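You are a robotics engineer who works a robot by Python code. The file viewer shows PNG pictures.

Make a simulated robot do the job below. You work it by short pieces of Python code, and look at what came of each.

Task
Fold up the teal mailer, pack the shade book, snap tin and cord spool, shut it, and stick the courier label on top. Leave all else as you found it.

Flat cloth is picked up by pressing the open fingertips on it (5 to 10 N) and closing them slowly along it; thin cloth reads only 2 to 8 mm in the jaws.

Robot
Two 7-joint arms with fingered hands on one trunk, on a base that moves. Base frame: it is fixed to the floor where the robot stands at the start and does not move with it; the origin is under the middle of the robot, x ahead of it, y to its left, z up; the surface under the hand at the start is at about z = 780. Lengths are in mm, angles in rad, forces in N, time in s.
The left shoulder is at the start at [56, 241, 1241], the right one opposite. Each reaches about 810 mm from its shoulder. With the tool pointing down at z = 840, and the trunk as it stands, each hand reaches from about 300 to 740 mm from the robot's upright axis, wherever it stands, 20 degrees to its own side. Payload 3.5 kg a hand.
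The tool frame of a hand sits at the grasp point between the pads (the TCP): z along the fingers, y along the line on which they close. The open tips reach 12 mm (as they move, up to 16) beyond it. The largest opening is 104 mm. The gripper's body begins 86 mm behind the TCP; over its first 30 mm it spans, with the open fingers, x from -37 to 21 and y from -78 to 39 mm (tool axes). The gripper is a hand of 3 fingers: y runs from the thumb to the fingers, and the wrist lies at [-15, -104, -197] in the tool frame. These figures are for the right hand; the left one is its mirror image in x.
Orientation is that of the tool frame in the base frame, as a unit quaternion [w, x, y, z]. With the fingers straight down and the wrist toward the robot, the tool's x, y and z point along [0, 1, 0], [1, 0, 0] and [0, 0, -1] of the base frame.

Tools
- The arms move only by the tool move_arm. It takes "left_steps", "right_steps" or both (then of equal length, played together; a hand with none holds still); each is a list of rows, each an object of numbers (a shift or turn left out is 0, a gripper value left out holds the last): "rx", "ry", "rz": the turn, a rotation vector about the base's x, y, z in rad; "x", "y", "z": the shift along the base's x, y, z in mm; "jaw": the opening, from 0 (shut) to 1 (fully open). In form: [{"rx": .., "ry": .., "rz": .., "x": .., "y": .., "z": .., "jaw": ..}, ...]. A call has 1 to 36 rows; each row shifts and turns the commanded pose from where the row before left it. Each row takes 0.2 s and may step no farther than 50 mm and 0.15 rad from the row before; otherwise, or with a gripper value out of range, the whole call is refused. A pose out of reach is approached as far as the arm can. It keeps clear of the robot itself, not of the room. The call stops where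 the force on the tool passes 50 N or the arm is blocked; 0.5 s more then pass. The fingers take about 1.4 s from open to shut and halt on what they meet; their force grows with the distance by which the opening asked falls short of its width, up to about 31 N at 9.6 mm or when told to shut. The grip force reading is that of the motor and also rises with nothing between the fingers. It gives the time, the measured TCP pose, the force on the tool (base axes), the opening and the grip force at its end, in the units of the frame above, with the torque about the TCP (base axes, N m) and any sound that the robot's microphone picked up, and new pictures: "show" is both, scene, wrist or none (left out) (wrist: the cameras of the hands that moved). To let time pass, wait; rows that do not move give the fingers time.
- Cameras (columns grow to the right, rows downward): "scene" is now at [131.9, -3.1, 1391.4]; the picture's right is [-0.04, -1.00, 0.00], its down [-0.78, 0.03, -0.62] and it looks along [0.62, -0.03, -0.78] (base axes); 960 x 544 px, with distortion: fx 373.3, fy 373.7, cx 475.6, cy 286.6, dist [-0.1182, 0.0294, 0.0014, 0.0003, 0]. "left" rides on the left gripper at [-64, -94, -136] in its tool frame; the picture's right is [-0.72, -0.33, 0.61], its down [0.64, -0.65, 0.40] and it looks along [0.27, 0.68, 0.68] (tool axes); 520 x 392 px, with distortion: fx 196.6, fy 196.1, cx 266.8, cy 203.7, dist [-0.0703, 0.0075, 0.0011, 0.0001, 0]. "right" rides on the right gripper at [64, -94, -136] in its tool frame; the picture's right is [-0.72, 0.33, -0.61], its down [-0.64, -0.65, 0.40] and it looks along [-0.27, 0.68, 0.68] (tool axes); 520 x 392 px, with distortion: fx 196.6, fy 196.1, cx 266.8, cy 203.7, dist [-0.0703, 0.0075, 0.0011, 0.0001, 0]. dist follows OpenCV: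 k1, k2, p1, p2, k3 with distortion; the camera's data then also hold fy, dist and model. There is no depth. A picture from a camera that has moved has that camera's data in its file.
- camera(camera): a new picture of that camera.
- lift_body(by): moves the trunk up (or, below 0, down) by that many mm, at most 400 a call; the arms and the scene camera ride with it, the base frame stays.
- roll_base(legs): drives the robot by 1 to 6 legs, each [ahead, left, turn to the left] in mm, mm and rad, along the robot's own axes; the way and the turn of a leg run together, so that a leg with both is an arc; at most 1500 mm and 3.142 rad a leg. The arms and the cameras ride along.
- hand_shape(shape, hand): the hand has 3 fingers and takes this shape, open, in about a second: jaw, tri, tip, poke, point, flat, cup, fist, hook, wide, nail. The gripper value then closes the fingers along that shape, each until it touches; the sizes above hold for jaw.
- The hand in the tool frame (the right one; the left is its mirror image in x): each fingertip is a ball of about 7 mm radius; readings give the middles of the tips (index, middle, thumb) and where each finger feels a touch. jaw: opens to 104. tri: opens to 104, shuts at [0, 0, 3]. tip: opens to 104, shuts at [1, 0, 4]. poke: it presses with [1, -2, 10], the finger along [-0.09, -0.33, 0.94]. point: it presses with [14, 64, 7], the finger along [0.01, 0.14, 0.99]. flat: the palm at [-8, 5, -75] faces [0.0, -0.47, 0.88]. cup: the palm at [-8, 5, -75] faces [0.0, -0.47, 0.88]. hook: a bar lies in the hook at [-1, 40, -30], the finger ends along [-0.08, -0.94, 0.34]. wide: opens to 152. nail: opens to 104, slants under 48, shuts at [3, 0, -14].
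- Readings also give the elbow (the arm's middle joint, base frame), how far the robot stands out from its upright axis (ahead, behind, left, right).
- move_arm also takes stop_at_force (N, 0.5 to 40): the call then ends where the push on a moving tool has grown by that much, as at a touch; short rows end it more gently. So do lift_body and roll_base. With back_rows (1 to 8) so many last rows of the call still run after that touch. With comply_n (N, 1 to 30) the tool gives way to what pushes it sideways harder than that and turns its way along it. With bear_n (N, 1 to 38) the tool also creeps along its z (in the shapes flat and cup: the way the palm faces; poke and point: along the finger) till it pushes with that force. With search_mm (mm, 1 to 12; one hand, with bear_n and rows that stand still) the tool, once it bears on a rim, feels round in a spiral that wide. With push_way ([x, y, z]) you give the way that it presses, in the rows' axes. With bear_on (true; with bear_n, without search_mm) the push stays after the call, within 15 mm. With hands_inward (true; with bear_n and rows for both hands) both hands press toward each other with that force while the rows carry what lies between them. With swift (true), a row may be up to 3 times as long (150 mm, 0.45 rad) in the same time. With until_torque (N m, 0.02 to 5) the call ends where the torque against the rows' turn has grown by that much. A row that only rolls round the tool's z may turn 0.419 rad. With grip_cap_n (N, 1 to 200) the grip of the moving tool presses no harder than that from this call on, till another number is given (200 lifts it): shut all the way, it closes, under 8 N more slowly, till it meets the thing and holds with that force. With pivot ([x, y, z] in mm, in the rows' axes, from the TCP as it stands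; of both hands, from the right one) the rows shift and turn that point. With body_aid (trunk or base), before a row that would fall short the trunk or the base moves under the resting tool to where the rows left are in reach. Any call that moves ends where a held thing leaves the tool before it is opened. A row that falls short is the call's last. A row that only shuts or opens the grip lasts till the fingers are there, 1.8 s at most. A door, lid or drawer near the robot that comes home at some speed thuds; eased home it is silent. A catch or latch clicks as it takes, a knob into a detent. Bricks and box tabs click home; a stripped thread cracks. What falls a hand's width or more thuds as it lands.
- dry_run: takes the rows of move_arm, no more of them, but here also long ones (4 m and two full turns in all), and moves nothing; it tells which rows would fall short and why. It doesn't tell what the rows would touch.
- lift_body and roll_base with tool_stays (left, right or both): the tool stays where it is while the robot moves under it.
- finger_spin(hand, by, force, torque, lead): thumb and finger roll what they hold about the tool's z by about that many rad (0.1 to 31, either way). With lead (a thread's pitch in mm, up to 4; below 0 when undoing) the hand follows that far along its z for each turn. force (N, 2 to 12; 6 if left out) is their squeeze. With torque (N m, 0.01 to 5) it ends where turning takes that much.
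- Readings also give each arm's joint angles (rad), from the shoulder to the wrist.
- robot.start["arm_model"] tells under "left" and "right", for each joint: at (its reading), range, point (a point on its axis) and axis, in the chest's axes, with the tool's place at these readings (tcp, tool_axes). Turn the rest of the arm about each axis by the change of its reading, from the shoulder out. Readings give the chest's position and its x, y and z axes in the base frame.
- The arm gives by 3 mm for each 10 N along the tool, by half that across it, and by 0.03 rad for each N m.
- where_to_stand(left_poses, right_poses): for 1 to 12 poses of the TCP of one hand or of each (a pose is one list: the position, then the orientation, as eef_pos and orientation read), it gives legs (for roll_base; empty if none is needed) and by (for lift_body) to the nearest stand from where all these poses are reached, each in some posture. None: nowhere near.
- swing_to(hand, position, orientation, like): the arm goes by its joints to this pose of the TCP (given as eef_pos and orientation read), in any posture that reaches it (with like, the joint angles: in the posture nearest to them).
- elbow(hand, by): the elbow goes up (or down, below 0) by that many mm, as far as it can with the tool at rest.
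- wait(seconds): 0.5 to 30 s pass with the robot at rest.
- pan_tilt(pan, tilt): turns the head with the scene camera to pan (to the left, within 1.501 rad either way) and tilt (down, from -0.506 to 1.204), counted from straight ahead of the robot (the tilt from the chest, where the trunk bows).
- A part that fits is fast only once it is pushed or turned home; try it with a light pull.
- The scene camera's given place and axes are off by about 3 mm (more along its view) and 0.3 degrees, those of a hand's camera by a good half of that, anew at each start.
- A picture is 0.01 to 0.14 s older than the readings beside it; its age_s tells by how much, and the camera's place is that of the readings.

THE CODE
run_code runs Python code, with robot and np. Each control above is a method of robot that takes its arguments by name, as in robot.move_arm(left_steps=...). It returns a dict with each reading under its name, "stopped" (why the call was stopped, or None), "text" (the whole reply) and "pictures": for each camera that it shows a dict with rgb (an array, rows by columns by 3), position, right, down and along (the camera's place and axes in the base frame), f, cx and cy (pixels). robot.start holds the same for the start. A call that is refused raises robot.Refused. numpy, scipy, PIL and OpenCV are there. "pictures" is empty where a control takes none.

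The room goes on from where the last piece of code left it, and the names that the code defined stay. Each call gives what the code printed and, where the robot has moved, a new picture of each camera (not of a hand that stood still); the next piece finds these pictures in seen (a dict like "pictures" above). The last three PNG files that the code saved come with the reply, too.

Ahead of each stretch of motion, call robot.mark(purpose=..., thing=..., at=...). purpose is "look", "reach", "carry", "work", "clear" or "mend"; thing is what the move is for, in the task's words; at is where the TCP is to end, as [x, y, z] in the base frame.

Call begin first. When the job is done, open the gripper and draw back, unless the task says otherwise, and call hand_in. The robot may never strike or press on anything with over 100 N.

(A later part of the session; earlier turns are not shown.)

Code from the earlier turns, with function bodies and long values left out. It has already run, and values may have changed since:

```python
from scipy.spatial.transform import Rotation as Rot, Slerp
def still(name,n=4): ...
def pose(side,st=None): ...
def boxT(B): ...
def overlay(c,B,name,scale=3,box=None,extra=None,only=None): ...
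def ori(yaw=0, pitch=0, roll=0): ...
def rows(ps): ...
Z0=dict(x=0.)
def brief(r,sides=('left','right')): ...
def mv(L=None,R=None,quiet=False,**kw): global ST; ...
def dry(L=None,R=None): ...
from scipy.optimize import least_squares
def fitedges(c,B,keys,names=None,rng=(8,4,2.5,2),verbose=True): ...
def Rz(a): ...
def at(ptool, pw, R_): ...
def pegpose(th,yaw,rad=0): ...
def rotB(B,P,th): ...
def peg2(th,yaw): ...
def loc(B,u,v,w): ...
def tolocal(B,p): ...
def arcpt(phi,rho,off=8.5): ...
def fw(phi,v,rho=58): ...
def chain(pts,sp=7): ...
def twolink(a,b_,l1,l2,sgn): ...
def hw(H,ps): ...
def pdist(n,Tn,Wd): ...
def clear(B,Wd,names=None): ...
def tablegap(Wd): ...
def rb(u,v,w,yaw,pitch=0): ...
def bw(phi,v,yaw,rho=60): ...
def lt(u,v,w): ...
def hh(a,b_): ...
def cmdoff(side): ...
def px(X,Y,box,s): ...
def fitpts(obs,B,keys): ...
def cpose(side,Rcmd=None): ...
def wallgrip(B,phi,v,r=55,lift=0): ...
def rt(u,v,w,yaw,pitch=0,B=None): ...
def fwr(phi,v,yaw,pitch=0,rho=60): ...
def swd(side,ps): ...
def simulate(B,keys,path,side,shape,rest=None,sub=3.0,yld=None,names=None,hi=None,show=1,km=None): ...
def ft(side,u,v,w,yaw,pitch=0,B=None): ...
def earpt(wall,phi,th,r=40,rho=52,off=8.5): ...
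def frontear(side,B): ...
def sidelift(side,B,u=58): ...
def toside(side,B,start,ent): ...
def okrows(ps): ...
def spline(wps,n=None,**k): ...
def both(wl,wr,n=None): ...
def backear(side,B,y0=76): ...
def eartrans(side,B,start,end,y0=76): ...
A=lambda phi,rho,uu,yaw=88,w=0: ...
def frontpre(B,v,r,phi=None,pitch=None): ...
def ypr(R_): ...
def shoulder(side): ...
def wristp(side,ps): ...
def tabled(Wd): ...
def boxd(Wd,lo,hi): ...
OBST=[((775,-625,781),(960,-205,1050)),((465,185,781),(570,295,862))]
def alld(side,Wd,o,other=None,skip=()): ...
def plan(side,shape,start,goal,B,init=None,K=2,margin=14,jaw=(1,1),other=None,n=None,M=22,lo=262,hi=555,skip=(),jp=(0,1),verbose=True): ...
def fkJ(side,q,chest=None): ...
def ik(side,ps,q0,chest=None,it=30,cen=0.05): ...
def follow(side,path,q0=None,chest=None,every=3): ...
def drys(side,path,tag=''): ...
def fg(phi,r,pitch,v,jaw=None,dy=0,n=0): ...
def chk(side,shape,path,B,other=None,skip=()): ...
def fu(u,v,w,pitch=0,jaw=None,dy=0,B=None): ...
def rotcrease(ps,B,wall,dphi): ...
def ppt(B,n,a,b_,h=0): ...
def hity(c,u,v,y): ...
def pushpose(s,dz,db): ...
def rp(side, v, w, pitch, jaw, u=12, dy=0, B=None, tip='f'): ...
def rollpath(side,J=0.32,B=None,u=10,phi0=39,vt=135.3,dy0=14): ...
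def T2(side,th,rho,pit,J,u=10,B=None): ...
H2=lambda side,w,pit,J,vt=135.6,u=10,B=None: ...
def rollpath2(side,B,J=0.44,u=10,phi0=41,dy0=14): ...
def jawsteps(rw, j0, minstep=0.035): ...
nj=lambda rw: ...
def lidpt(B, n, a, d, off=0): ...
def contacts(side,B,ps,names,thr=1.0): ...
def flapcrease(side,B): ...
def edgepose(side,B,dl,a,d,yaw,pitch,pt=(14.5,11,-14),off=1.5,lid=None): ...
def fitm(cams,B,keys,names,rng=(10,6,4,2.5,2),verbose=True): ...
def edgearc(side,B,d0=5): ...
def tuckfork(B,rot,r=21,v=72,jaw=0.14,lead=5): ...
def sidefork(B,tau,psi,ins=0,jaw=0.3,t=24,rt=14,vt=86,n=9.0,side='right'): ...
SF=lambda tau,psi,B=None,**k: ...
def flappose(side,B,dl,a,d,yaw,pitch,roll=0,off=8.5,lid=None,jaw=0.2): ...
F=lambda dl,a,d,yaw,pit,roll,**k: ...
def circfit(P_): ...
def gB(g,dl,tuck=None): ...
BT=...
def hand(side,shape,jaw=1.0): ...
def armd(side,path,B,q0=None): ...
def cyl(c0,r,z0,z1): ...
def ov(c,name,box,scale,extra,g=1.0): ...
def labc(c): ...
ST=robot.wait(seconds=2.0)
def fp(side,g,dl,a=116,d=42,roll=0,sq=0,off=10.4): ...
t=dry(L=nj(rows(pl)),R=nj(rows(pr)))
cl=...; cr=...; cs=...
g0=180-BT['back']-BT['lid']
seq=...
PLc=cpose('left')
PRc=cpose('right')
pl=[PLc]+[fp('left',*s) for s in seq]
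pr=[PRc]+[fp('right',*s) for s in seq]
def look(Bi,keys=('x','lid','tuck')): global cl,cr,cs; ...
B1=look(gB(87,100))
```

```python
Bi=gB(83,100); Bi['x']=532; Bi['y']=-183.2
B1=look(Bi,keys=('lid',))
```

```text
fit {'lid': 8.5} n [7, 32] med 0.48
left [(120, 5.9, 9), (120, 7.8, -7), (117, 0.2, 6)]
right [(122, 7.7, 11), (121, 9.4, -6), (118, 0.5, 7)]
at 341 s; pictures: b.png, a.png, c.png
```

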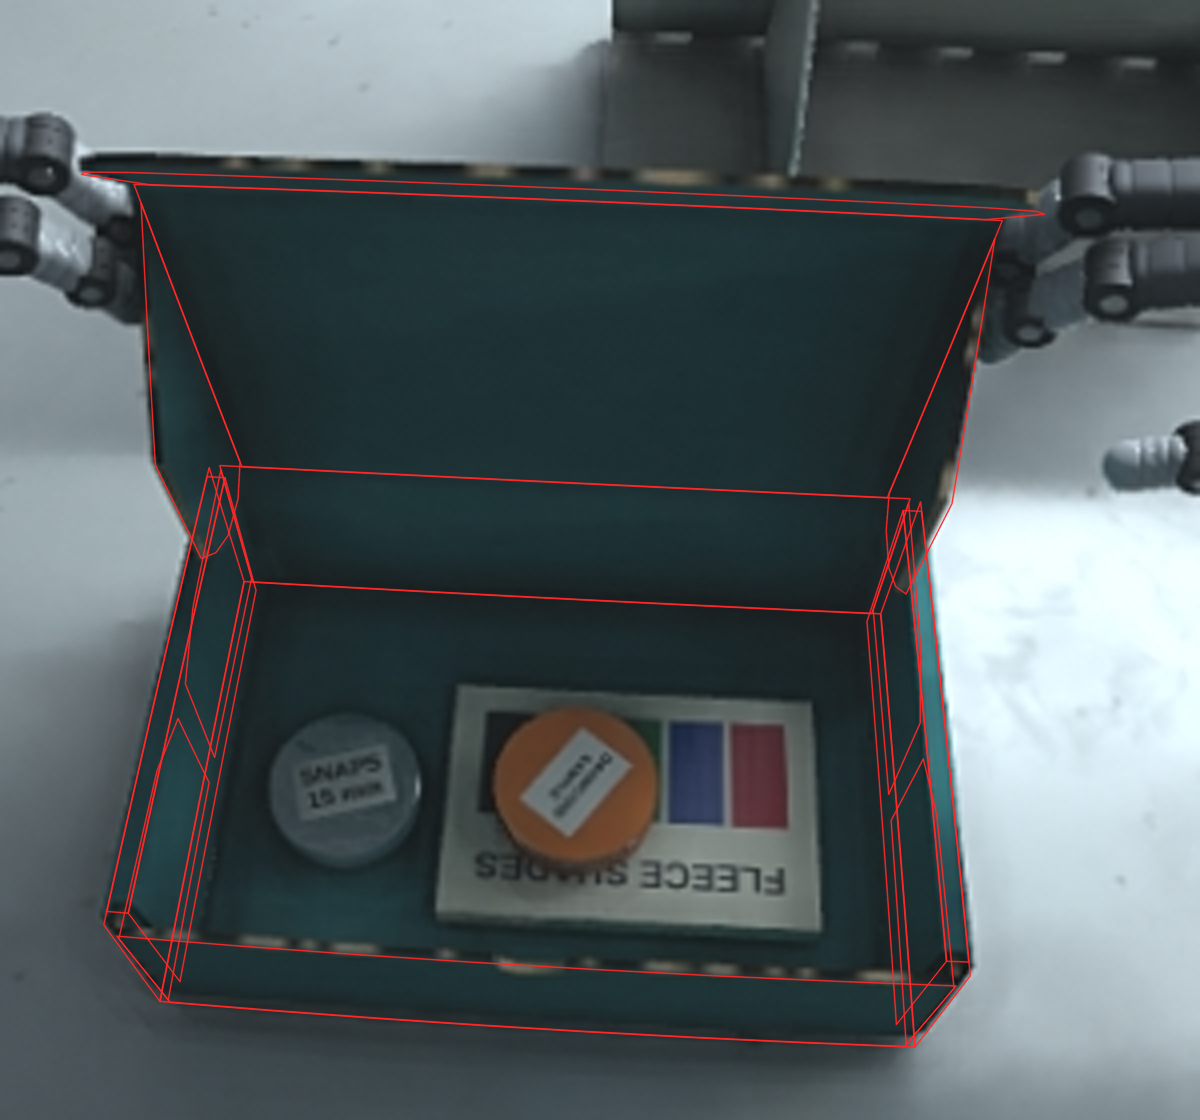

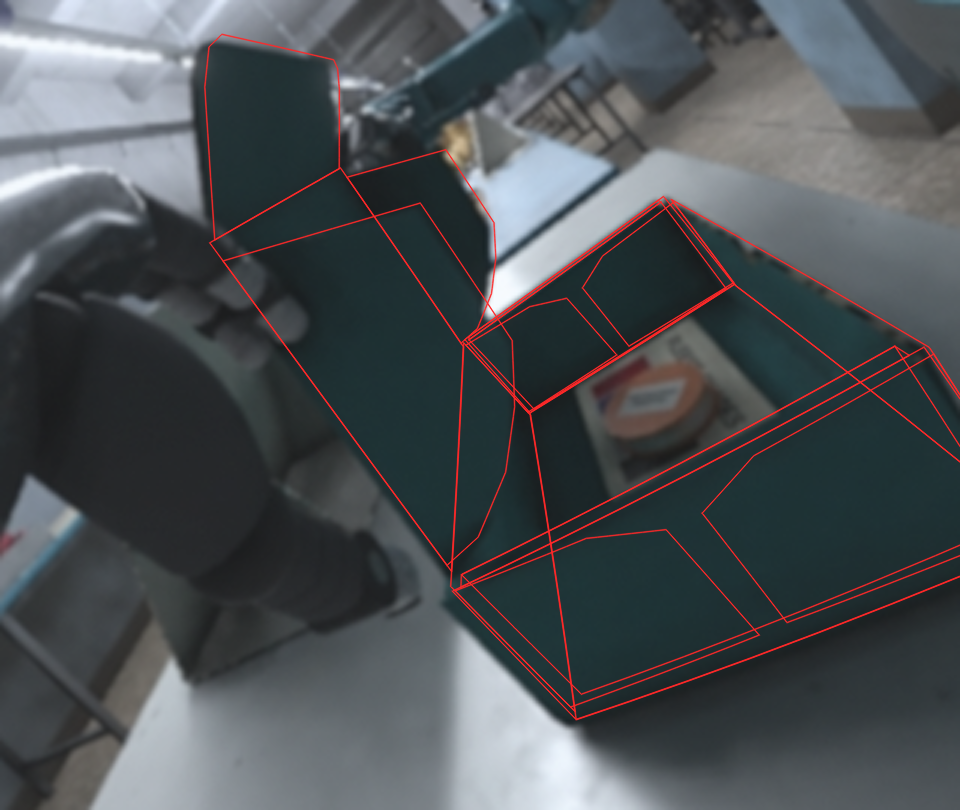

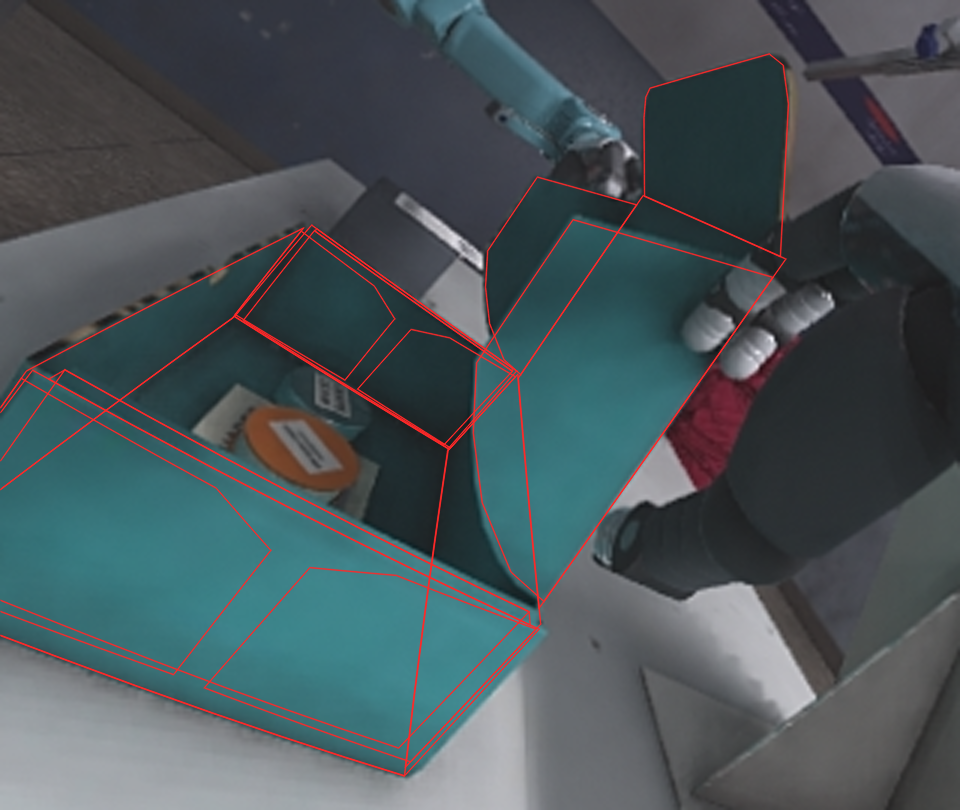

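```python
BT.update(x=532.3,y=-183.3,lid=8.0)
G0=83.0; hinge=lidpt(BT,'lid',0,0); axl=Rz(BT['yaw'])@np.array([0,1.,0]); print(hinge,axl)
C0={s:cpose(s) for s in ('left','right')}; print(C0['left'][0],C0['right'][0])
TP={s:np.array(ST[s+'_touch'][0]) for s in ('left','right')}
def lidpose(s,g,roll,rad=0,sq=0):
    Q=Rot.from_rotvec(axl*np.radians(G0-g)).as_matrix(); p,R_=C0[s]; c_=p+R_@TP[s]
    c2=hinge+Q@(c_-hinge); r_=(c2-hinge)-axl*((c2-hinge)@axl); c2=c2-rad*r_/np.linalg.norm(r_)+axl*sq*(1 if s=='left' else -1)
    R2=Rot.from_rotvec(axl*np.radians(roll)).as_matrix()@R_
    return (c2-R2@TP[s],R2,0.735 if s=='left' else 0.585)
seq=[(80,3,0.6),(75,8,1.2),(69,14,1.5),(63,20,1.5),(58,24,1.5)]
seq2=[(53,27,1.5),(46,30,1.5),(39,32,1.5),(32,33,1.5),(26,33,1.5),(22,33,1.5)]
for s in ('left','right'):
    for q in seq+seq2:
        p=lidpose(s,*q); W=hw(hand(s,'jaw',p[2]),p); B_=gB(q[0],98); n_='M' if s=='left' else 'P'
        print(s,q[0],p[0].round(),clear(B_,W,['lid','dust'+n_,'top'+n_,'out'+n_,'tuck']),'printer',round(boxd(W,*OBST[1]).min()),'table',round(tabled(W).min()),swd(s,p))
pl=[C0['left']]+[lidpose('left',*q) for q in seq+seq2]; pr=[C0['right']]+[lidpose('right',*q) for q in seq+seq2]
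dry(L=nj(rows(pl)),R=nj(rows(pr))); follow('left',pl); armd('left',pl,BT)
```

```text
[ 615.5 -188.   860.2] [-0.1 -1.   0. ]
[596.8 -32.3 953.1] [ 582.  -334.4  956.2]
left 80 [592. -32. 951.] {'lid': -0.6, 'dustM': -3.5, 'topM': 75.5, 'outM': 75.5, 'tuck': 14.4} printer 112 table 131 383
left 75 [585. -32. 947.] {'lid': -0.6, 'dustM': -3.5, 'topM': 72.8, 'outM': 72.8, 'tuck': 14.6} printer 100 table 127 372
left 69 [576. -31. 942.] {'lid': -0.5, 'dustM': -3.5, 'topM': 69.6, 'outM': 69.6, 'tuck': 14.7} printer 85 table 122 361
left 63 [568. -31. 937.] {'lid': -0.5, 'dustM': -3.5, 'topM': 66.5, 'outM': 66.5, 'tuck': 14.7} printer 70 table 117 351
left 58 [561. -30. 932.] {'lid': -0.5, 'dustM': -3.5, 'topM': 63.7, 'outM': 63.7, 'tuck': 15.0} printer 58 table 112 345
left 53 [554. -30. 925.] {'lid': -0.5, 'dustM': -3.5, 'topM': 60.8, 'outM': 60.8, 'tuck': 15.6} printer 49 table 106 341
left 46 [545. -29. 916.] {'lid': -0.4, 'dustM': -3.6, 'topM': 56.8, 'outM': 56.8, 'tuck': 17.0} printer 39 table 97 337
left 39 [537. -29. 905.] {'lid': -0.4, 'dustM': -3.6, 'topM': 53.6, 'outM': 53.6, 'tuck': 16.5} printer 32 table 85 336
left 32 [530. -29. 893.] {'lid': -0.5, 'dustM': -3.7, 'topM': 46.7, 'outM': 47.3, 'tuck': 16.2} printer 30 table 71 338
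left 26 [525. -28. 882.] {'lid': -0.6, 'dustM': -3.8, 'topM': 35.6, 'outM': 36.3, 'tuck': 16.5} printer 21 table 60 341
left 22 [522. -28. 874.] {'lid': -0.8, 'dustM': -3.8, 'topM': 28.0, 'outM': 28.8, 'tuck': 16.9} printer 13 table 52 343
right 80 [ 577. -334.  954.] {'lid': 0.7, 'dustP': -2.3, 'topP': 71.0, 'outP': 71.0, 'tuck': 14.0} printer 489 table 137 353
right 75 [ 569. -334.  951.] {'lid': 0.7, 'dustP': -2.3, 'topP': 68.0, 'outP': 68.0, 'tuck': 13.9} printer 488 table 133 344
right 69 [ 560. -333.  946.] {'lid': 0.7, 'dustP': -2.3, 'topP': 64.4, 'outP': 64.4, 'tuck': 13.9} printer 486 table 129 334
right 63 [ 551. -333.  940.] {'lid': 0.7, 'dustP': -2.3, 'topP': 60.7, 'outP': 60.7, 'tuck': 13.9} printer 484 table 124 326
right 58 [ 544. -332.  935.] {'lid': 0.8, 'dustP': -2.3, 'topP': 57.2, 'outP': 57.2, 'tuck': 14.2} printer 483 table 117 321
right 53 [ 537. -332.  929.] {'lid': 0.8, 'dustP': -2.3, 'topP': 53.4, 'outP': 53.4, 'tuck': 14.9} printer 481 table 106 318
right 46 [ 528. -331.  920.] {'lid': 0.9, 'dustP': -2.4, 'topP': 47.8, 'outP': 47.8, 'tuck': 16.3} printer 479 table 91 316
right 39 [ 520. -331.  909.] {'lid': 1.0, 'dustP': -2.4, 'topP': 42.6, 'outP': 42.6, 'tuck': 15.6} printer 476 table 77 316
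right 32 [ 513. -331.  897.] {'lid': 1.0, 'dustP': -2.5, 'topP': 38.8, 'outP': 38.8, 'tuck': 15.4} printer 474 table 63 318
right 26 [ 508. -330.  886.] {'lid': 0.9, 'dustP': -2.6, 'topP': 36.5, 'outP': 37.0, 'tuck': 15.9} printer 473 table 52 322
right 22 [ 505. -330.  878.] {'lid': 0.8, 'dustP': -2.7, 'topP': 28.9, 'outP': 29.6, 'tuck': 16.5} printer 472 table 44 325
DRY: every row is in reach
left fingertips at the last pose, as now bent (base frame): [[507.0, -64.0, 896.0], [520.0, -63.0, 906.0], [537.0, 3.0, 844.0]]
right fingertips at the last pose, as now bent (base frame): [[493.0, -300.0, 897.0], [506.0, -303.0, 906.0], [515.0, -355.0, 851.0]]
0 [0.95, 1.13, -0.93, 1.88, 2.53, -0.83, -1.38] err 0 elbow [ 347.  321. 1045.]
3 [0.65, 1.17, -0.69, 2.01, 2.51, -0.76, -1.65] err 0 elbow [ 311.  328. 1029.]
6 [0.28, 1.13, -0.4, 2.09, 2.47, -0.74, -1.93] err 0 elbow [ 271.  325. 1004.]
9 [0.02, 0.99, -0.2, 2.1, 2.35, -0.82, -2.07] err 0 elbow [230. 307. 968.]
11 [-0.04, 0.91, -0.15, 2.08, 2.28, -0.88, -2.08] err 0 elbow [216. 293. 950.]
arm [125, 121, 115, 107, 97, 88, 79, 66, 53, 40, 29, 21]
at 341 s; pictures: scene
```

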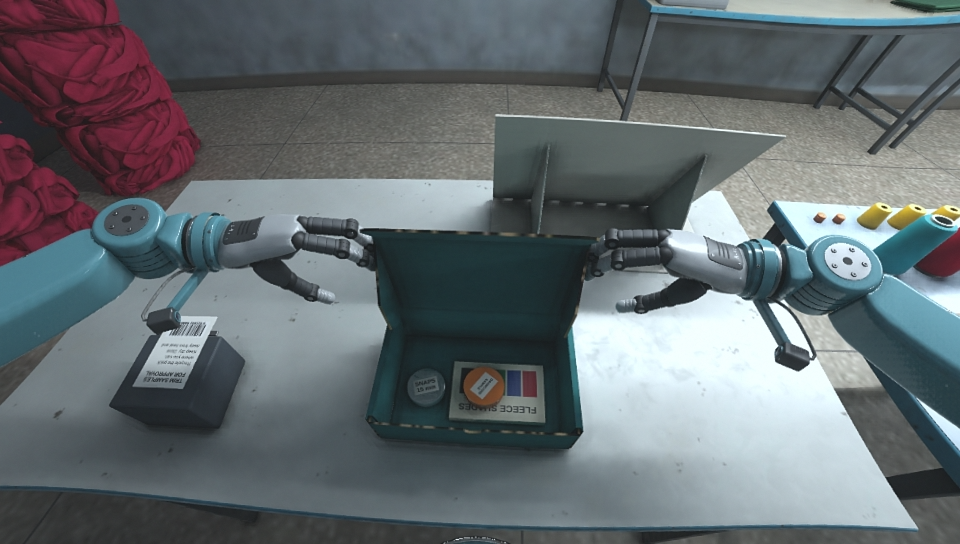

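```python
seq=[(80,3,0.6),(75,8,1.2),(69,14,1.5),(63,19,1.5),(58,22,1.5)]
pl=[C0['left']]+[lidpose('left',*q) for q in seq]; pr=[C0['right']]+[lidpose('right',*q) for q in seq]
robot.mark(purpose='work',thing='teal mailer (lid)',at=[float(v) for v in pl[-1][0].round()])
mv(L=nj(rows(pl)),R=nj(rows(pr)))
B1=look(gB(58,100),keys=('lid',))
```

```text
t 343.5 stopped: None
left [561.5 -31.5 931.1] z-axis [0.35, -0.67, -0.66] y-axis [-0.17, -0.74, 0.66] F [-0.7, 1.0, 0.1] M [-0.03, -0.01, -0.02] w 75.1 g 0.0 q [0.52, 1.21, -0.65, 2.07, 2.6, -0.7, -1.92] elbow [291.7, 332.4, 1035.5]
right [ 544.1 -331.9  933.9] z-axis [0.42, 0.68, -0.61] y-axis [-0.11, 0.7, 0.7] F [-0.5, -1.2, 0.3] M [0.04, 0.03, 0.01] w 60.6 g 0.1 q [0.1, 1.1, -0.24, 2.18, 2.45, -0.66, -1.84] elbow [246.7, -690.1, 997.0]
  >> left_touch: [[-9.7, 49.1, 11.6], -, -]
  >> right_touch: [[9.6, 39.2, 11.5], -, -]
  >> left joints allow a turn about the tool's z of: [2.793, -1.222]
  >> right joints allow a turn about the tool's z of: [1.047, -2.793]
fit {'lid': 33.0} n [0, 2] med 0.01
left [(120, 1.8, 11), (117, 4.7, -6), (117, -6.5, 13)]
right [(119, 5.0, 12), (117, 6.8, -5), (116, -3.2, 14)]
at 344 s; pictures: scene, right, left, b.png, a.png, c.png
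```

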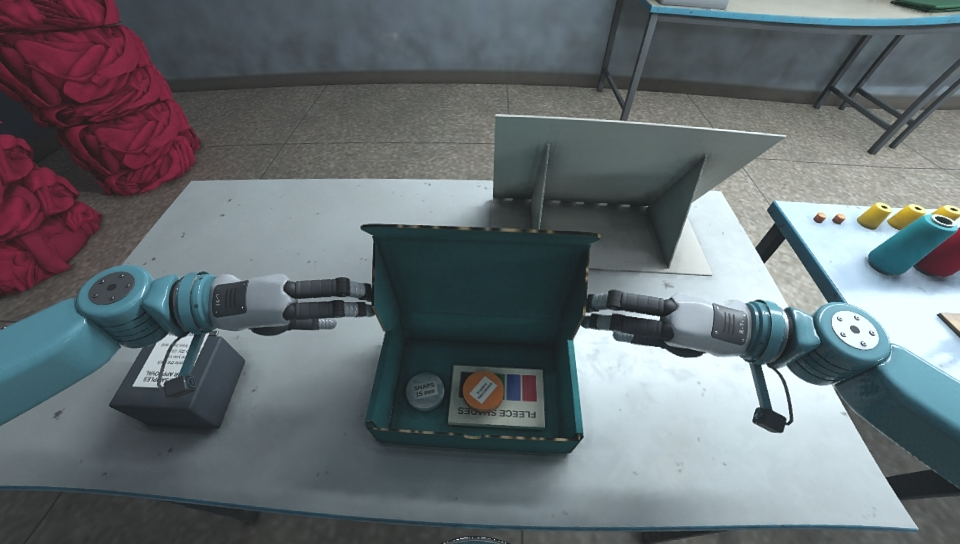

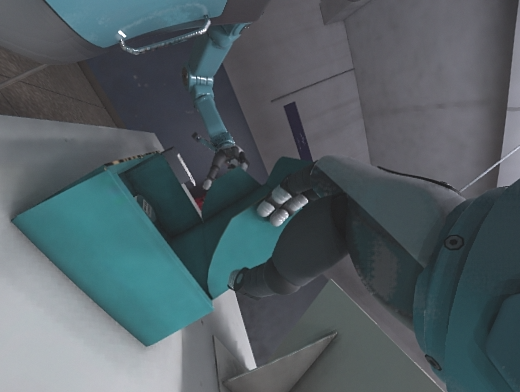

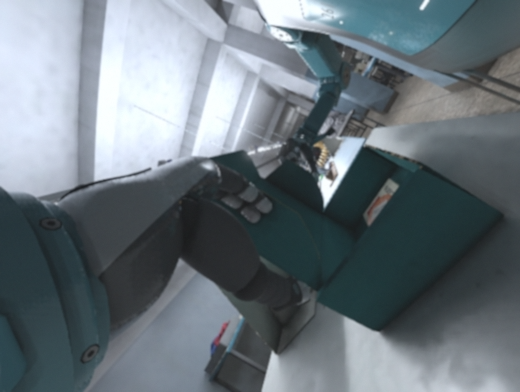

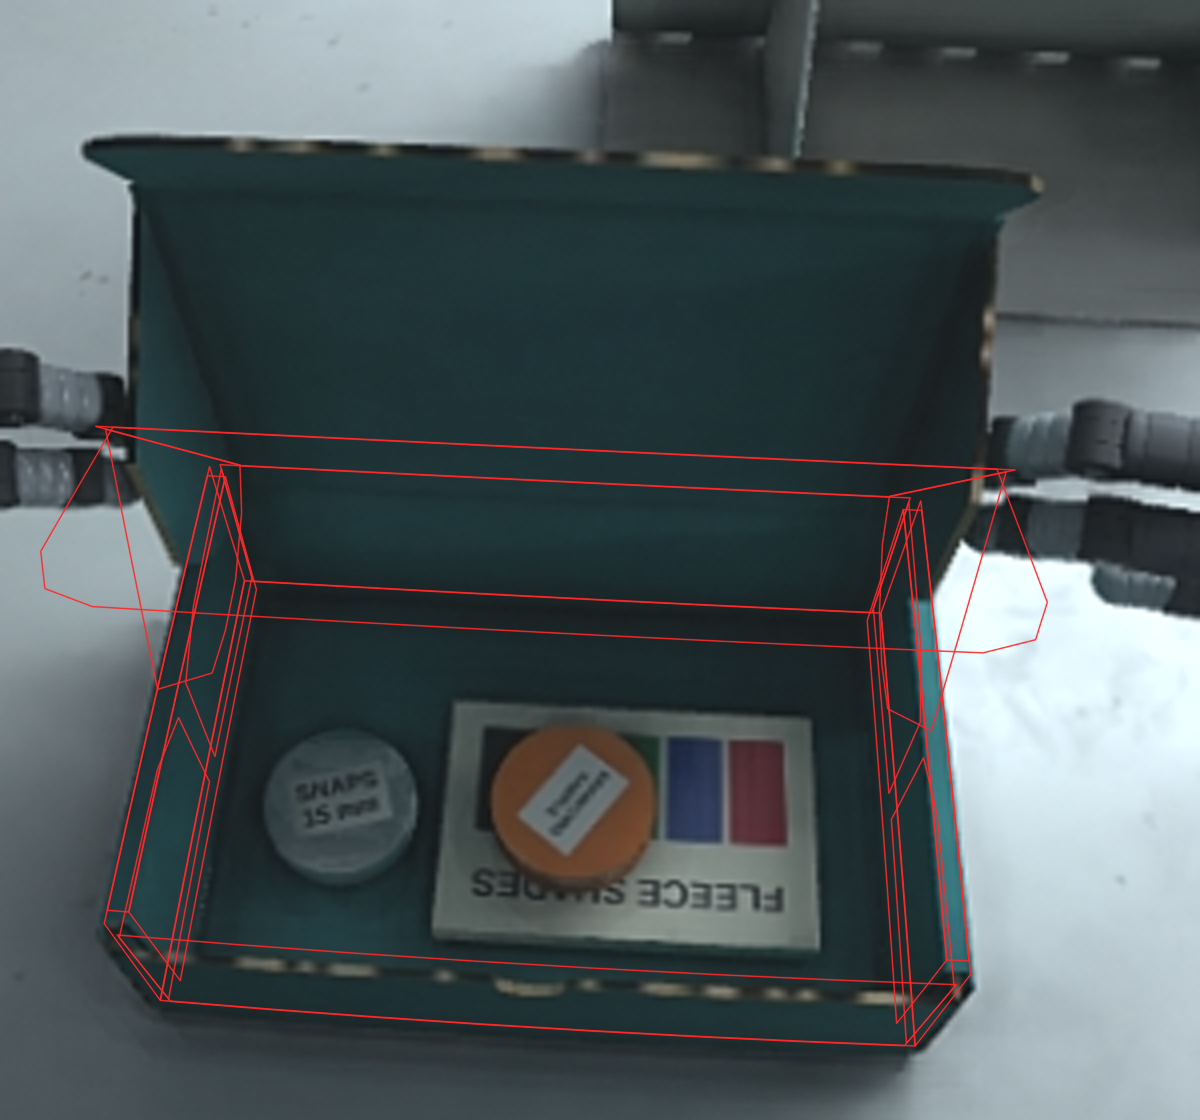

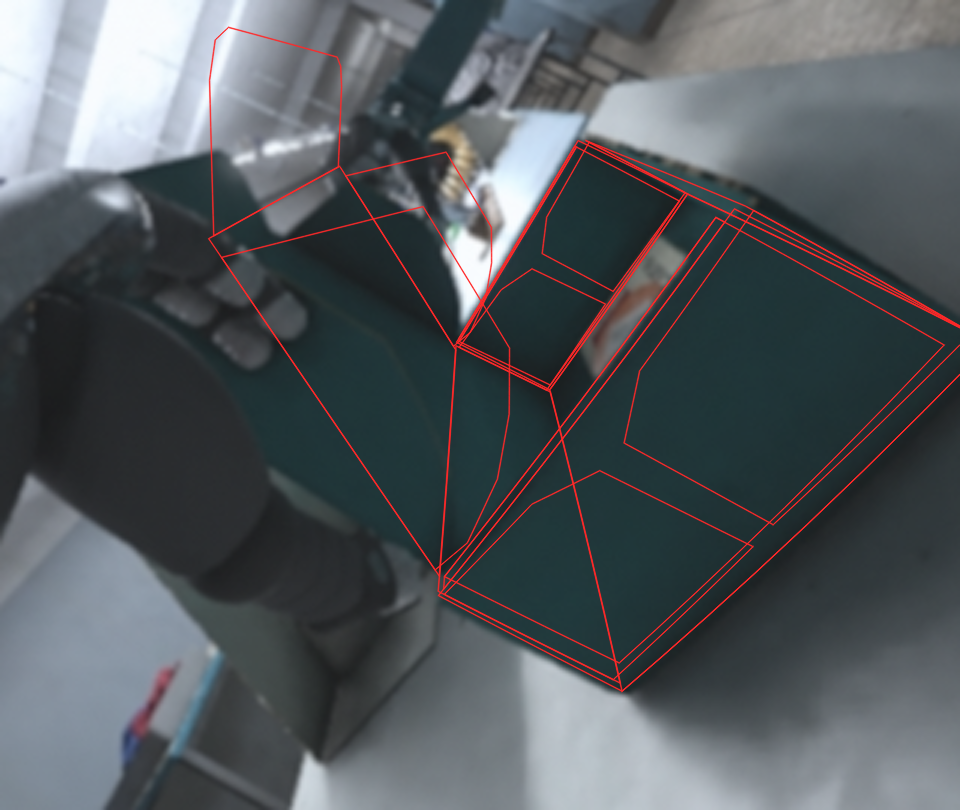

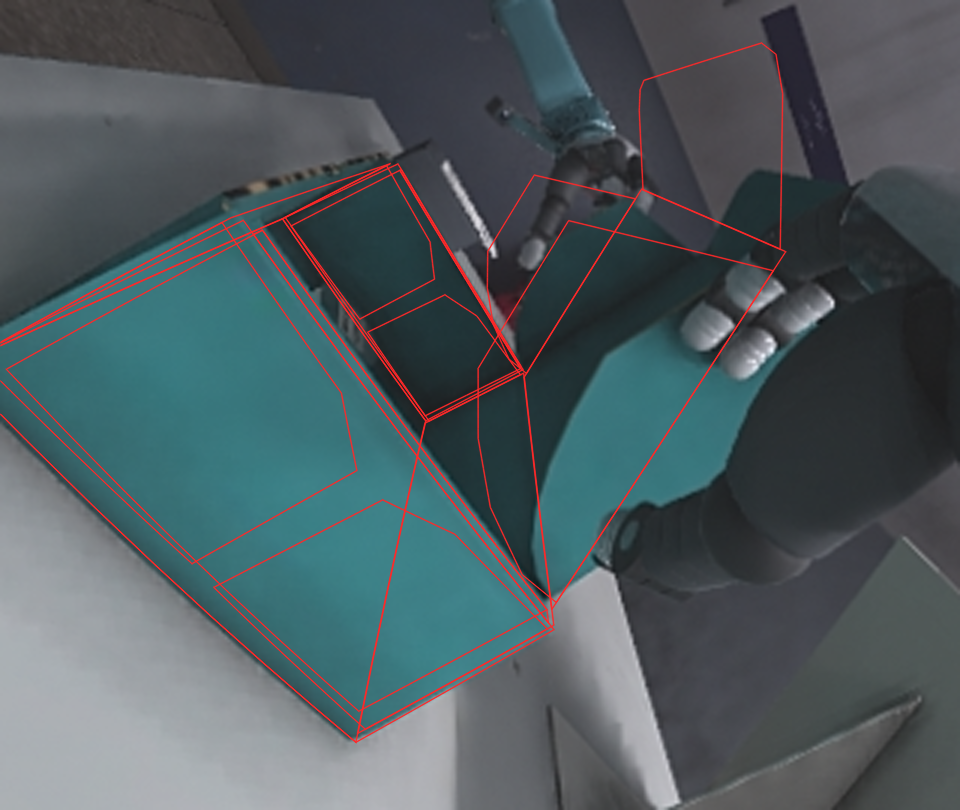

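```python
Bi=gB(87,97); Bi['x']=526.5; Bi['y']=-182.5
B1=fitm([cs],Bi,['x','y','yaw'],['front','outP','outM','base','topP','topM'],rng=(3,2.5,2))
B1=look(B1,keys=('lid','tuck'))
```

```text
fit {'x': 525.5, 'y': -182.5, 'yaw': 176.8} n [7] med 0.04
fit {'lid': 6.9, 'tuck': 27.9} n [9, 19] med 0.25
left [(102, 1.3, 56), (107, 4.2, 39), (98, -7.0, 57)]
right [(100, 5.4, 56), (106, 7.2, 40), (97, -2.8, 57)]
at 344 s; pictures: b.png, a.png, c.png
```

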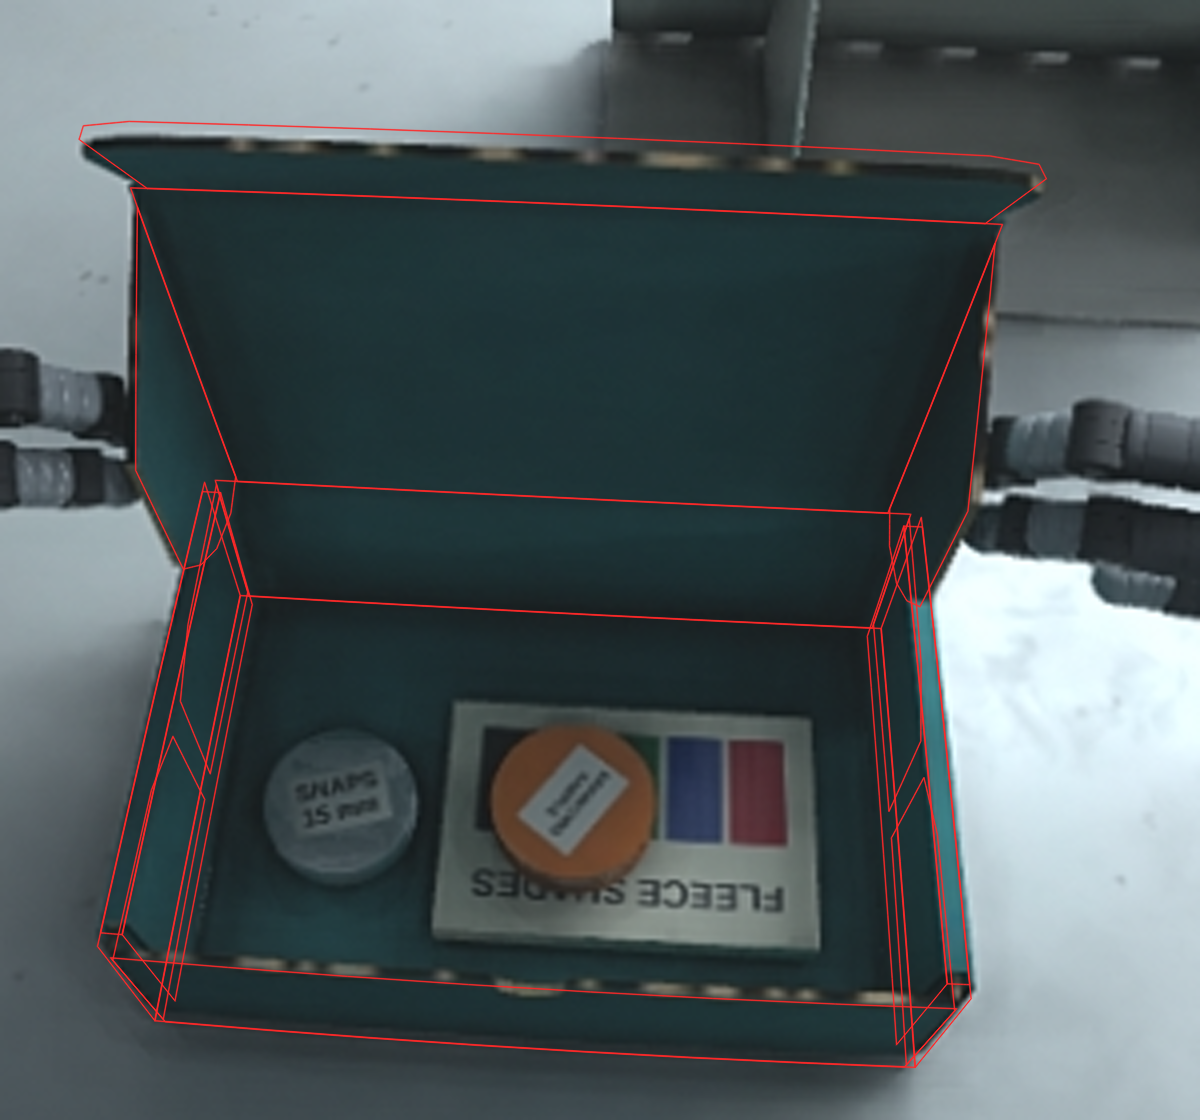

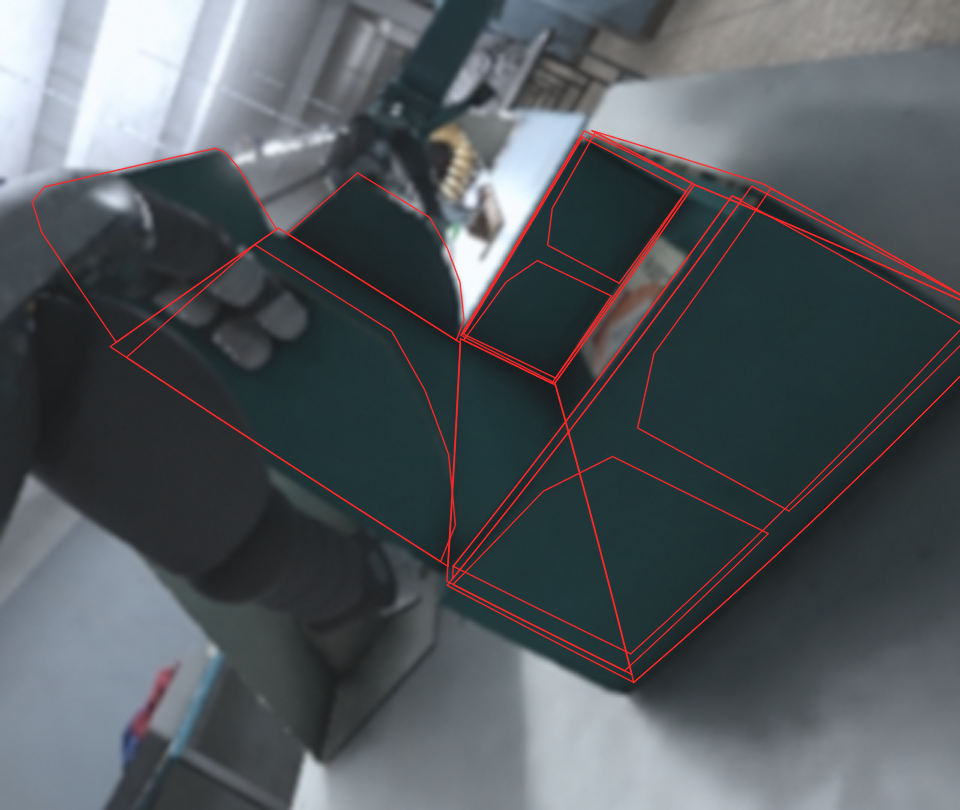

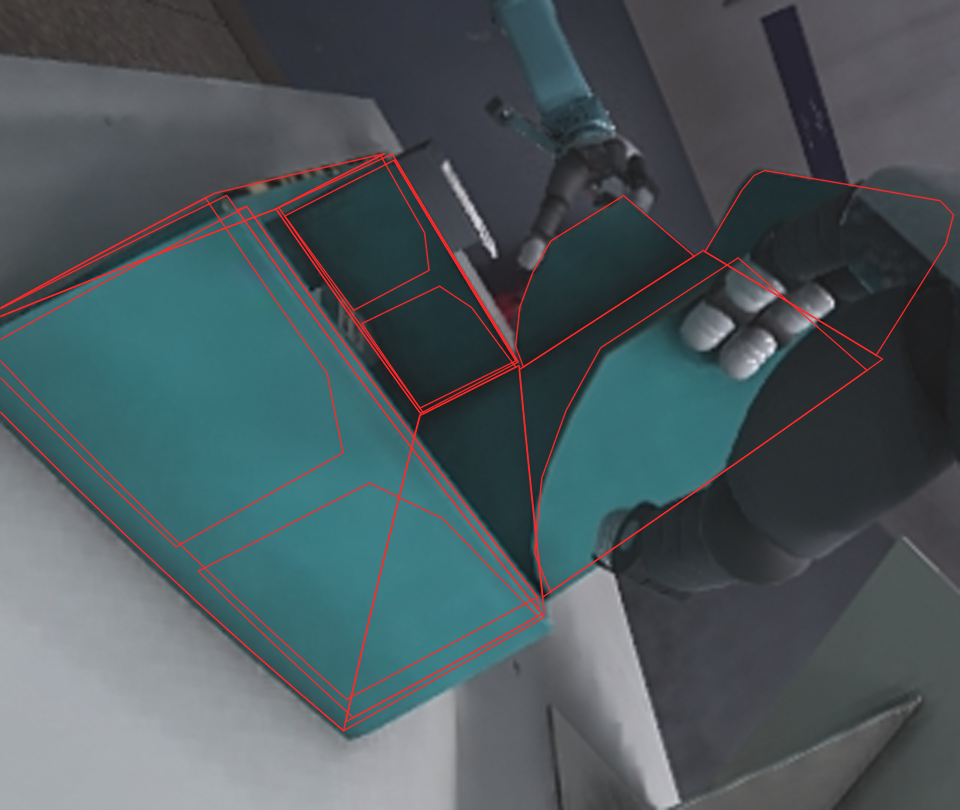

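```python
BT.update(x=528.5,y=-182.8,yaw=176.8,lid=4.0,tuck=36,dustM=57,dustP=56)
JZ=0.78
def zpose(g,tau,dl,r=52,vf=72,dt=46,gap=0,yawp=88,jaw=JZ,x0=None,wv=0.15):
    B=gB(g,dl,tau); o=boxT(B); h=7+52*jaw
    idx=np.array([6,h,4.]); th=np.array([0,-h,3.])
    tI=lidpt(B,'tuck',r,vf,8.5+gap); Rf,tf=o['dustP']; Rt,tt=o['tuck']
    ax=Rz(B['yaw'])@np.array([0,1.,0])
    def mk(x): return (x[:3],Rot.from_rotvec(ax*np.radians(x[5])).as_matrix()@ori(B['yaw']-180+x[3],x[4]),jaw)
    def res(x):
        p,R_,_=mk(x); e=(p+R_@idx-tI); ev=e@ax; q=Rf.T@(p+R_@th-tf)
        return np.r_[e-ax*ev,ev*wv,q[1]-114-dt,q[2]+9,(x[3]-yawp)*2]
    s=least_squares(res,np.r_[tI+[0,-25,-40],yawp,58,88-g-8]); p=mk(s.x); q=Rf.T@(p[0]+p[1]@th-tf)
    return p,s.x[3:],(-q[0]-159.6),tolocal(B,p[0]+p[1]@idx)[1],B
for g,tau,dl,gap,vf in ((87,36,50,8,100),(87,36,75,6,88),(87,36,97,4,72),(86,48,97,0,72),(82,60,97,0,72),(74,64,97,0,72),(64,64,97,0,72),(55,64,96,0,72),(46,64,92,0,72),(38,64,90,0,72)):
    p,e,at_,vf_,B=zpose(g,tau,dl,vf=vf,gap=gap,wv=1); W=hw(hand('right','jaw',JZ),p)
    print(g,tau,dl,p[0].round(),e.round(),'thumb a',round(at_),'vf',round(vf_),contacts('right',B,p,['tuck','dustP','lid','topP']),swd('right',p),wristp('right',p).round())
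```

```text
87 36 50 [ 575. -314. 1031.] [88. 59. -9.] thumb a 131 vf 100 tuck:8.2#13(a212,d-14) dustP:0.4#25(a131,d46) lid:38.2#25(a131,d37) topP:122.8#25(a-113,d64) 372 [ 572. -537. 1043.]
87 36 75 [ 569. -300. 1029.] [ 88.  61. -16.] thumb a 130 vf 88 tuck:6.2#13(a212,d-26) dustP:0.4#25(a130,d46) lid:36.8#0(a205,d-25) topP:119.0#25(a-125,d80) 365 [ 565. -523. 1030.]
87 36 97 [ 567. -283. 1028.] [ 88.  62. -18.] thumb a 129 vf 72 tuck:4.2#13(a212,d-42) dustP:0.4#25(a129,d46) lid:35.2#0(a203,d-41) topP:117.4#25(a-130,d97) 359 [ 561. -507. 1025.]
86 48 97 [ 559. -282. 1017.] [88. 62. -8.] thumb a 118 vf 72 tuck:0.2#13(a212,d-42) dustP:0.4#25(a118,d46) lid:32.6#0(a197,d-41) topP:105.1#25(a-131,d97) 355 [ 553. -506. 1016.]
82 60 97 [ 545. -282. 1005.] [88. 62.  1.] thumb a 109 vf 72 tuck:0.2#13(a212,d-42) dustP:0.4#25(a109,d46) lid:31.0#0(a191,d-41) topP:92.4#25(a-138,d97) 347 [ 540. -505. 1005.]
74 64 97 [ 525. -281.  992.] [88. 62. 10.] thumb a 106 vf 72 tuck:0.2#13(a211,d-42) dustP:0.4#25(a106,d46) lid:30.5#0(a188,d-41) topP:79.9#25(a-150,d97) 334 [ 520. -504.  993.]
64 64 97 [ 503. -279.  976.] [88. 62. 20.] thumb a 106 vf 72 tuck:0.2#13(a211,d-42) dustP:0.4#25(a106,d46) lid:30.5#0(a188,d-41) topP:65.7#25(a-165,d97) 322 [ 498. -503.  978.]
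55 64 96 [ 486. -279.  959.] [88. 62. 29.] thumb a 107 vf 72 tuck:0.2#13(a211,d-42) dustP:0.4#25(a107,d46) lid:30.5#0(a188,d-41) topP:51.3#25(a-176,d96) 315 [ 479. -502.  964.]
46 64 92 [ 472. -280.  940.] [88. 59. 39.] thumb a 108 vf 72 tuck:0.2#13(a212,d-42) dustP:0.4#25(a109,d46) lid:30.6#0(a189,d-41) topP:36.6#25(a-185,d93) 305 [ 459. -502.  952.]
38 64 90 [ 462. -280.  921.] [88. 58. 47.] thumb a 109 vf 72 tuck:0.2#13(a212,d-42) dustP:0.4#25(a110,d46) lid:30.6#0(a189,d-41) topP:21.8#25(a-191,d92) 305 [ 443. -502.  936.]
at 344 s; pictures: none, as the robot has not moved
```

```python
PRc=cpose('right'); PLc=cpose('left'); print(PRc[0],ypr(PRc[1]),PLc[0],ypr(PLc[1]))
pre=zpose(87,36,46,vf=104,gap=12,wv=1)[0]
out1=(PRc[0]+[5,-20,2],PRc[1],0.585); out2=(PRc[0]+[14,-40,8],PRc[1],0.585)
Bn=gB(87,56,36)
p2=plan('right','jaw',out2,pre,Bn,init=[(np.array([575,-385,985.]),ori(85,55)),(np.array([578,-360,1035.]),ori(85,58))],jaw=(.585,JZ),margin=14,jp=(0,0.6))
pr=[PRc+(0.585,),out1]+p2
for p in pr: print(p[0].round(),ypr(p[1]).round(),round(p[2],2))
pl=[PLc]+[fp('left',*s) for s in ((85,84,103,54,22),(86,70,106,50,22),(86,60,108,47,22))]
print([p[0].round() for p in pl])
zs=[(87,36,62,8,94),(87,36,80,6,84),(87,36,97,4,72),(86,48,97,0,72),(82,60,97,0,72),(74,64,97,0,72),(64,64,97,0,72),(55,64,96,0,72),(46,64,92,0,72),(38,64,90,0,72)]
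pz=[zpose(g,tau,dl,vf=vf,gap=gap,wv=1)[0] for g,tau,dl,gap,vf in zs]
drys('right',pr+pz); follow('right',pr+pz,every=2)
```

```text
[ 544.1 -331.9  933.9] [ 75.8  49.2 -21.8] [561.5 -31.5 931.1] [-82.4  45.   21.8]
7 rows dustP:1/345 dustP:10/358 dustP:17/372 dustP:25/382 tuck:28/387 tuck:22/387 tuck:17/383 dustP:8/376
[ 544. -332.  934.] [ 76.  49. -22.] 0.58
[ 549. -352.  936.] [ 76.  49. -22.] 0.58
[ 558. -372.  942.] [ 76.  49. -22.] 0.58
[ 569. -375.  955.] [ 76.  51. -18.] 0.62
[ 580. -375.  970.] [ 77.  53. -14.] 0.66
[ 589. -370.  987.] [78. 55. -9.] 0.71
[ 594. -361. 1004.] [79. 57. -4.] 0.76
[ 594. -347. 1018.] [81. 58.  1.] 0.78
[ 587. -331. 1028.] [83. 59.  6.] 0.78
[ 578. -317. 1033.] [85. 60.  9.] 0.78
[array([562., -32., 931.]), array([549., -17., 933.]), array([561.,  -6., 938.]), array([569.,  -1., 941.])]
 every row is in reach
0 [0.09, 1.07, -0.21, 2.17, 2.4, -0.69, -1.8] err 0 elbow [ 246. -684.  988.]
2 [0.05, 1.02, -0.04, 2.07, 2.41, -0.87, -1.76] err 0 elbow [ 239. -680.  980.]
4 [0.24, 0.95, -0.08, 1.96, 2.41, -0.99, -1.56] err 0 elbow [ 270. -667.  965.]
6 [0.41, 0.87, -0.14, 1.89, 2.41, -1.05, -1.31] err 0 elbow [ 304. -651.  955.]
8 [0.49, 0.8, -0.18, 1.91, 2.37, -1.04, -1.07] err 0 elbow [ 324. -636.  946.]
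10 [0.5, 0.77, -0.21, 1.97, 2.3, -1.0, -0.88] err 0 elbow [ 327. -628.  939.]
12 [0.46, 0.7, -0.22, 2.01, 2.24, -0.94, -0.79] err 0 elbow [ 323. -611.  922.]
14 [0.33, 0.6, -0.11, 2.07, 2.18, -1.06, -1.13] err 0 elbow [ 296. -590.  896.]
16 [0.13, 0.51, -0.01, 2.17, 2.14, -1.18, -1.5] err 0 elbow [ 246. -570.  876.]
18 [-0.05, 0.44, 0.06, 2.24, 2.06, -1.29, -1.87] err 0 elbow [ 196. -553.  869.]
19 [-0.12, 0.4, 0.08, 2.24, 2.02, -1.34, -2.06] err 0 elbow [ 175. -544.  868.]
at 344 s; pictures: scene
```

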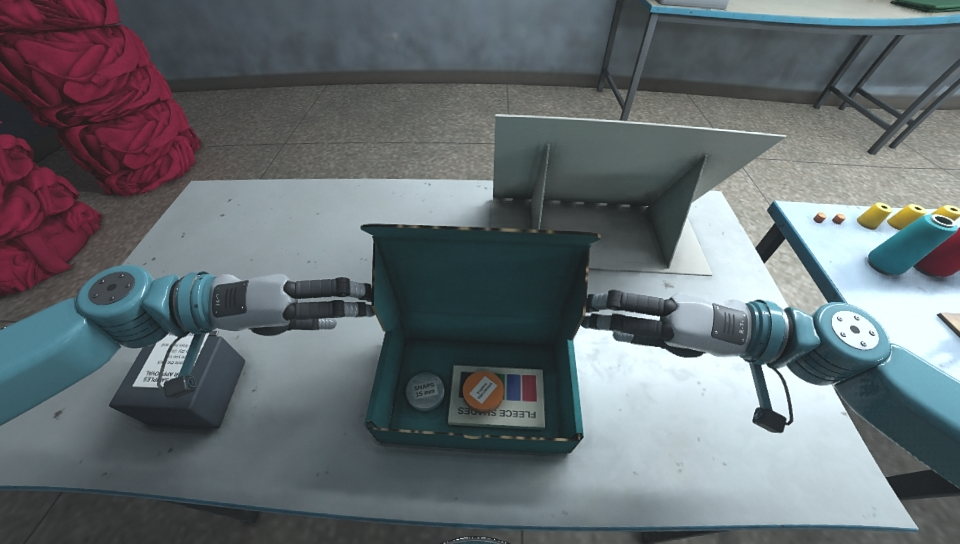

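```python
pl=[PLc]+[fp('left',*s) for s in ((85,85,103,54,-22),(86,71,106,50,-22),(86,60,108,47,-22))]
print([p[0].round() for p in pl],ypr(pl[-1][1]))
rwR=jawsteps(rows(pr),0.585); rwL=nj(rows(pl))
t=dry(L=rwL,R=rwR)
if 'every row is in reach' in t:
    robot.mark(purpose='mend',thing='teal mailer (dust flaps and lid)',at=[float(v) for v in pr[-1][0].round()])
    mv(L=rwL,R=rwR); print(ST['right_fingertips'])
    cl=still('left'); cs=still('scene'); cr=still('right')
    B1=gB(87,58,36); B1['dustM']=61
    B1=fitm([cs,cr],B1,['x','lid','dustM','dustP','tuck'],['lid','dustM','dustP','tuck','front','outP','outM','base'],rng=(5,3,2.5,2))
    overlay(cs,B1,'b.png',4,(330,170,680,470)); overlay(cl,B1,'a.png',3,(170,100,490,370)); overlay(cr,B1,'c.png',3,(30,100,350,392))
```

```text
[array([562., -32., 931.]), array([569., -19., 933.]), array([580.,  -8., 938.]), array([589.,  -2., 940.])] [-82.4  45.   21.6]
DRY: every row is in reach
left fingertips at the last pose, as now bent (base frame): [[576.0, -38.0, 965.0], [592.0, -36.0, 972.0], [596.0, 31.0, 909.0]]
right fingertips at the last pose, as now bent (base frame): [[578.0, -296.0, 1064.0], [595.0, -297.0, 1062.0], [570.0, -333.0, 1000.0]]
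t 345.9 stopped: None
left [585.7  -1.3 940. ] z-axis [0.35, -0.66, -0.66] y-axis [-0.17, -0.74, 0.65] F [0.2, 0.6, -0.3] M [0.03, -0.02, 0.04] w 75.8 g 0.0 q [0.5, 1.15, -0.5, 1.94, 2.54, -0.86, -1.83] elbow [296.8, 329.7, 1021.0]
right [ 577.9 -317.4 1034.2] z-axis [-0.0, 0.87, -0.5] y-axis [0.18, 0.49, 0.85] F [0.7, 0.6, -0.9] M [-0.02, 0.03, 0.01] w 80.9 g 0.1 q [0.55, 0.89, -0.32, 1.94, 2.49, -0.95, -1.1] elbow [327.3, -652.9, 966.8]
  >> left_touch: [[-10.0, 49.1, 11.2], -, -]
  >> left joints allow a turn about the tool's z of: [2.443, -1.396]
  >> right joints allow a turn about the tool's z of: [0.873, -2.618]
[[5.6, 47.3, 4.3], [-11.0, 46.7, 3.8], [-0.4, -49.5, 2.9]]
fit {'x': 525.9, 'lid': 4.3, 'dustM': 60.8, 'dustP': 53.7, 'tuck': 34.2} n [13, 51] med 0.25
at 346 s; pictures: scene, right, left, b.png, a.png, c.png
```

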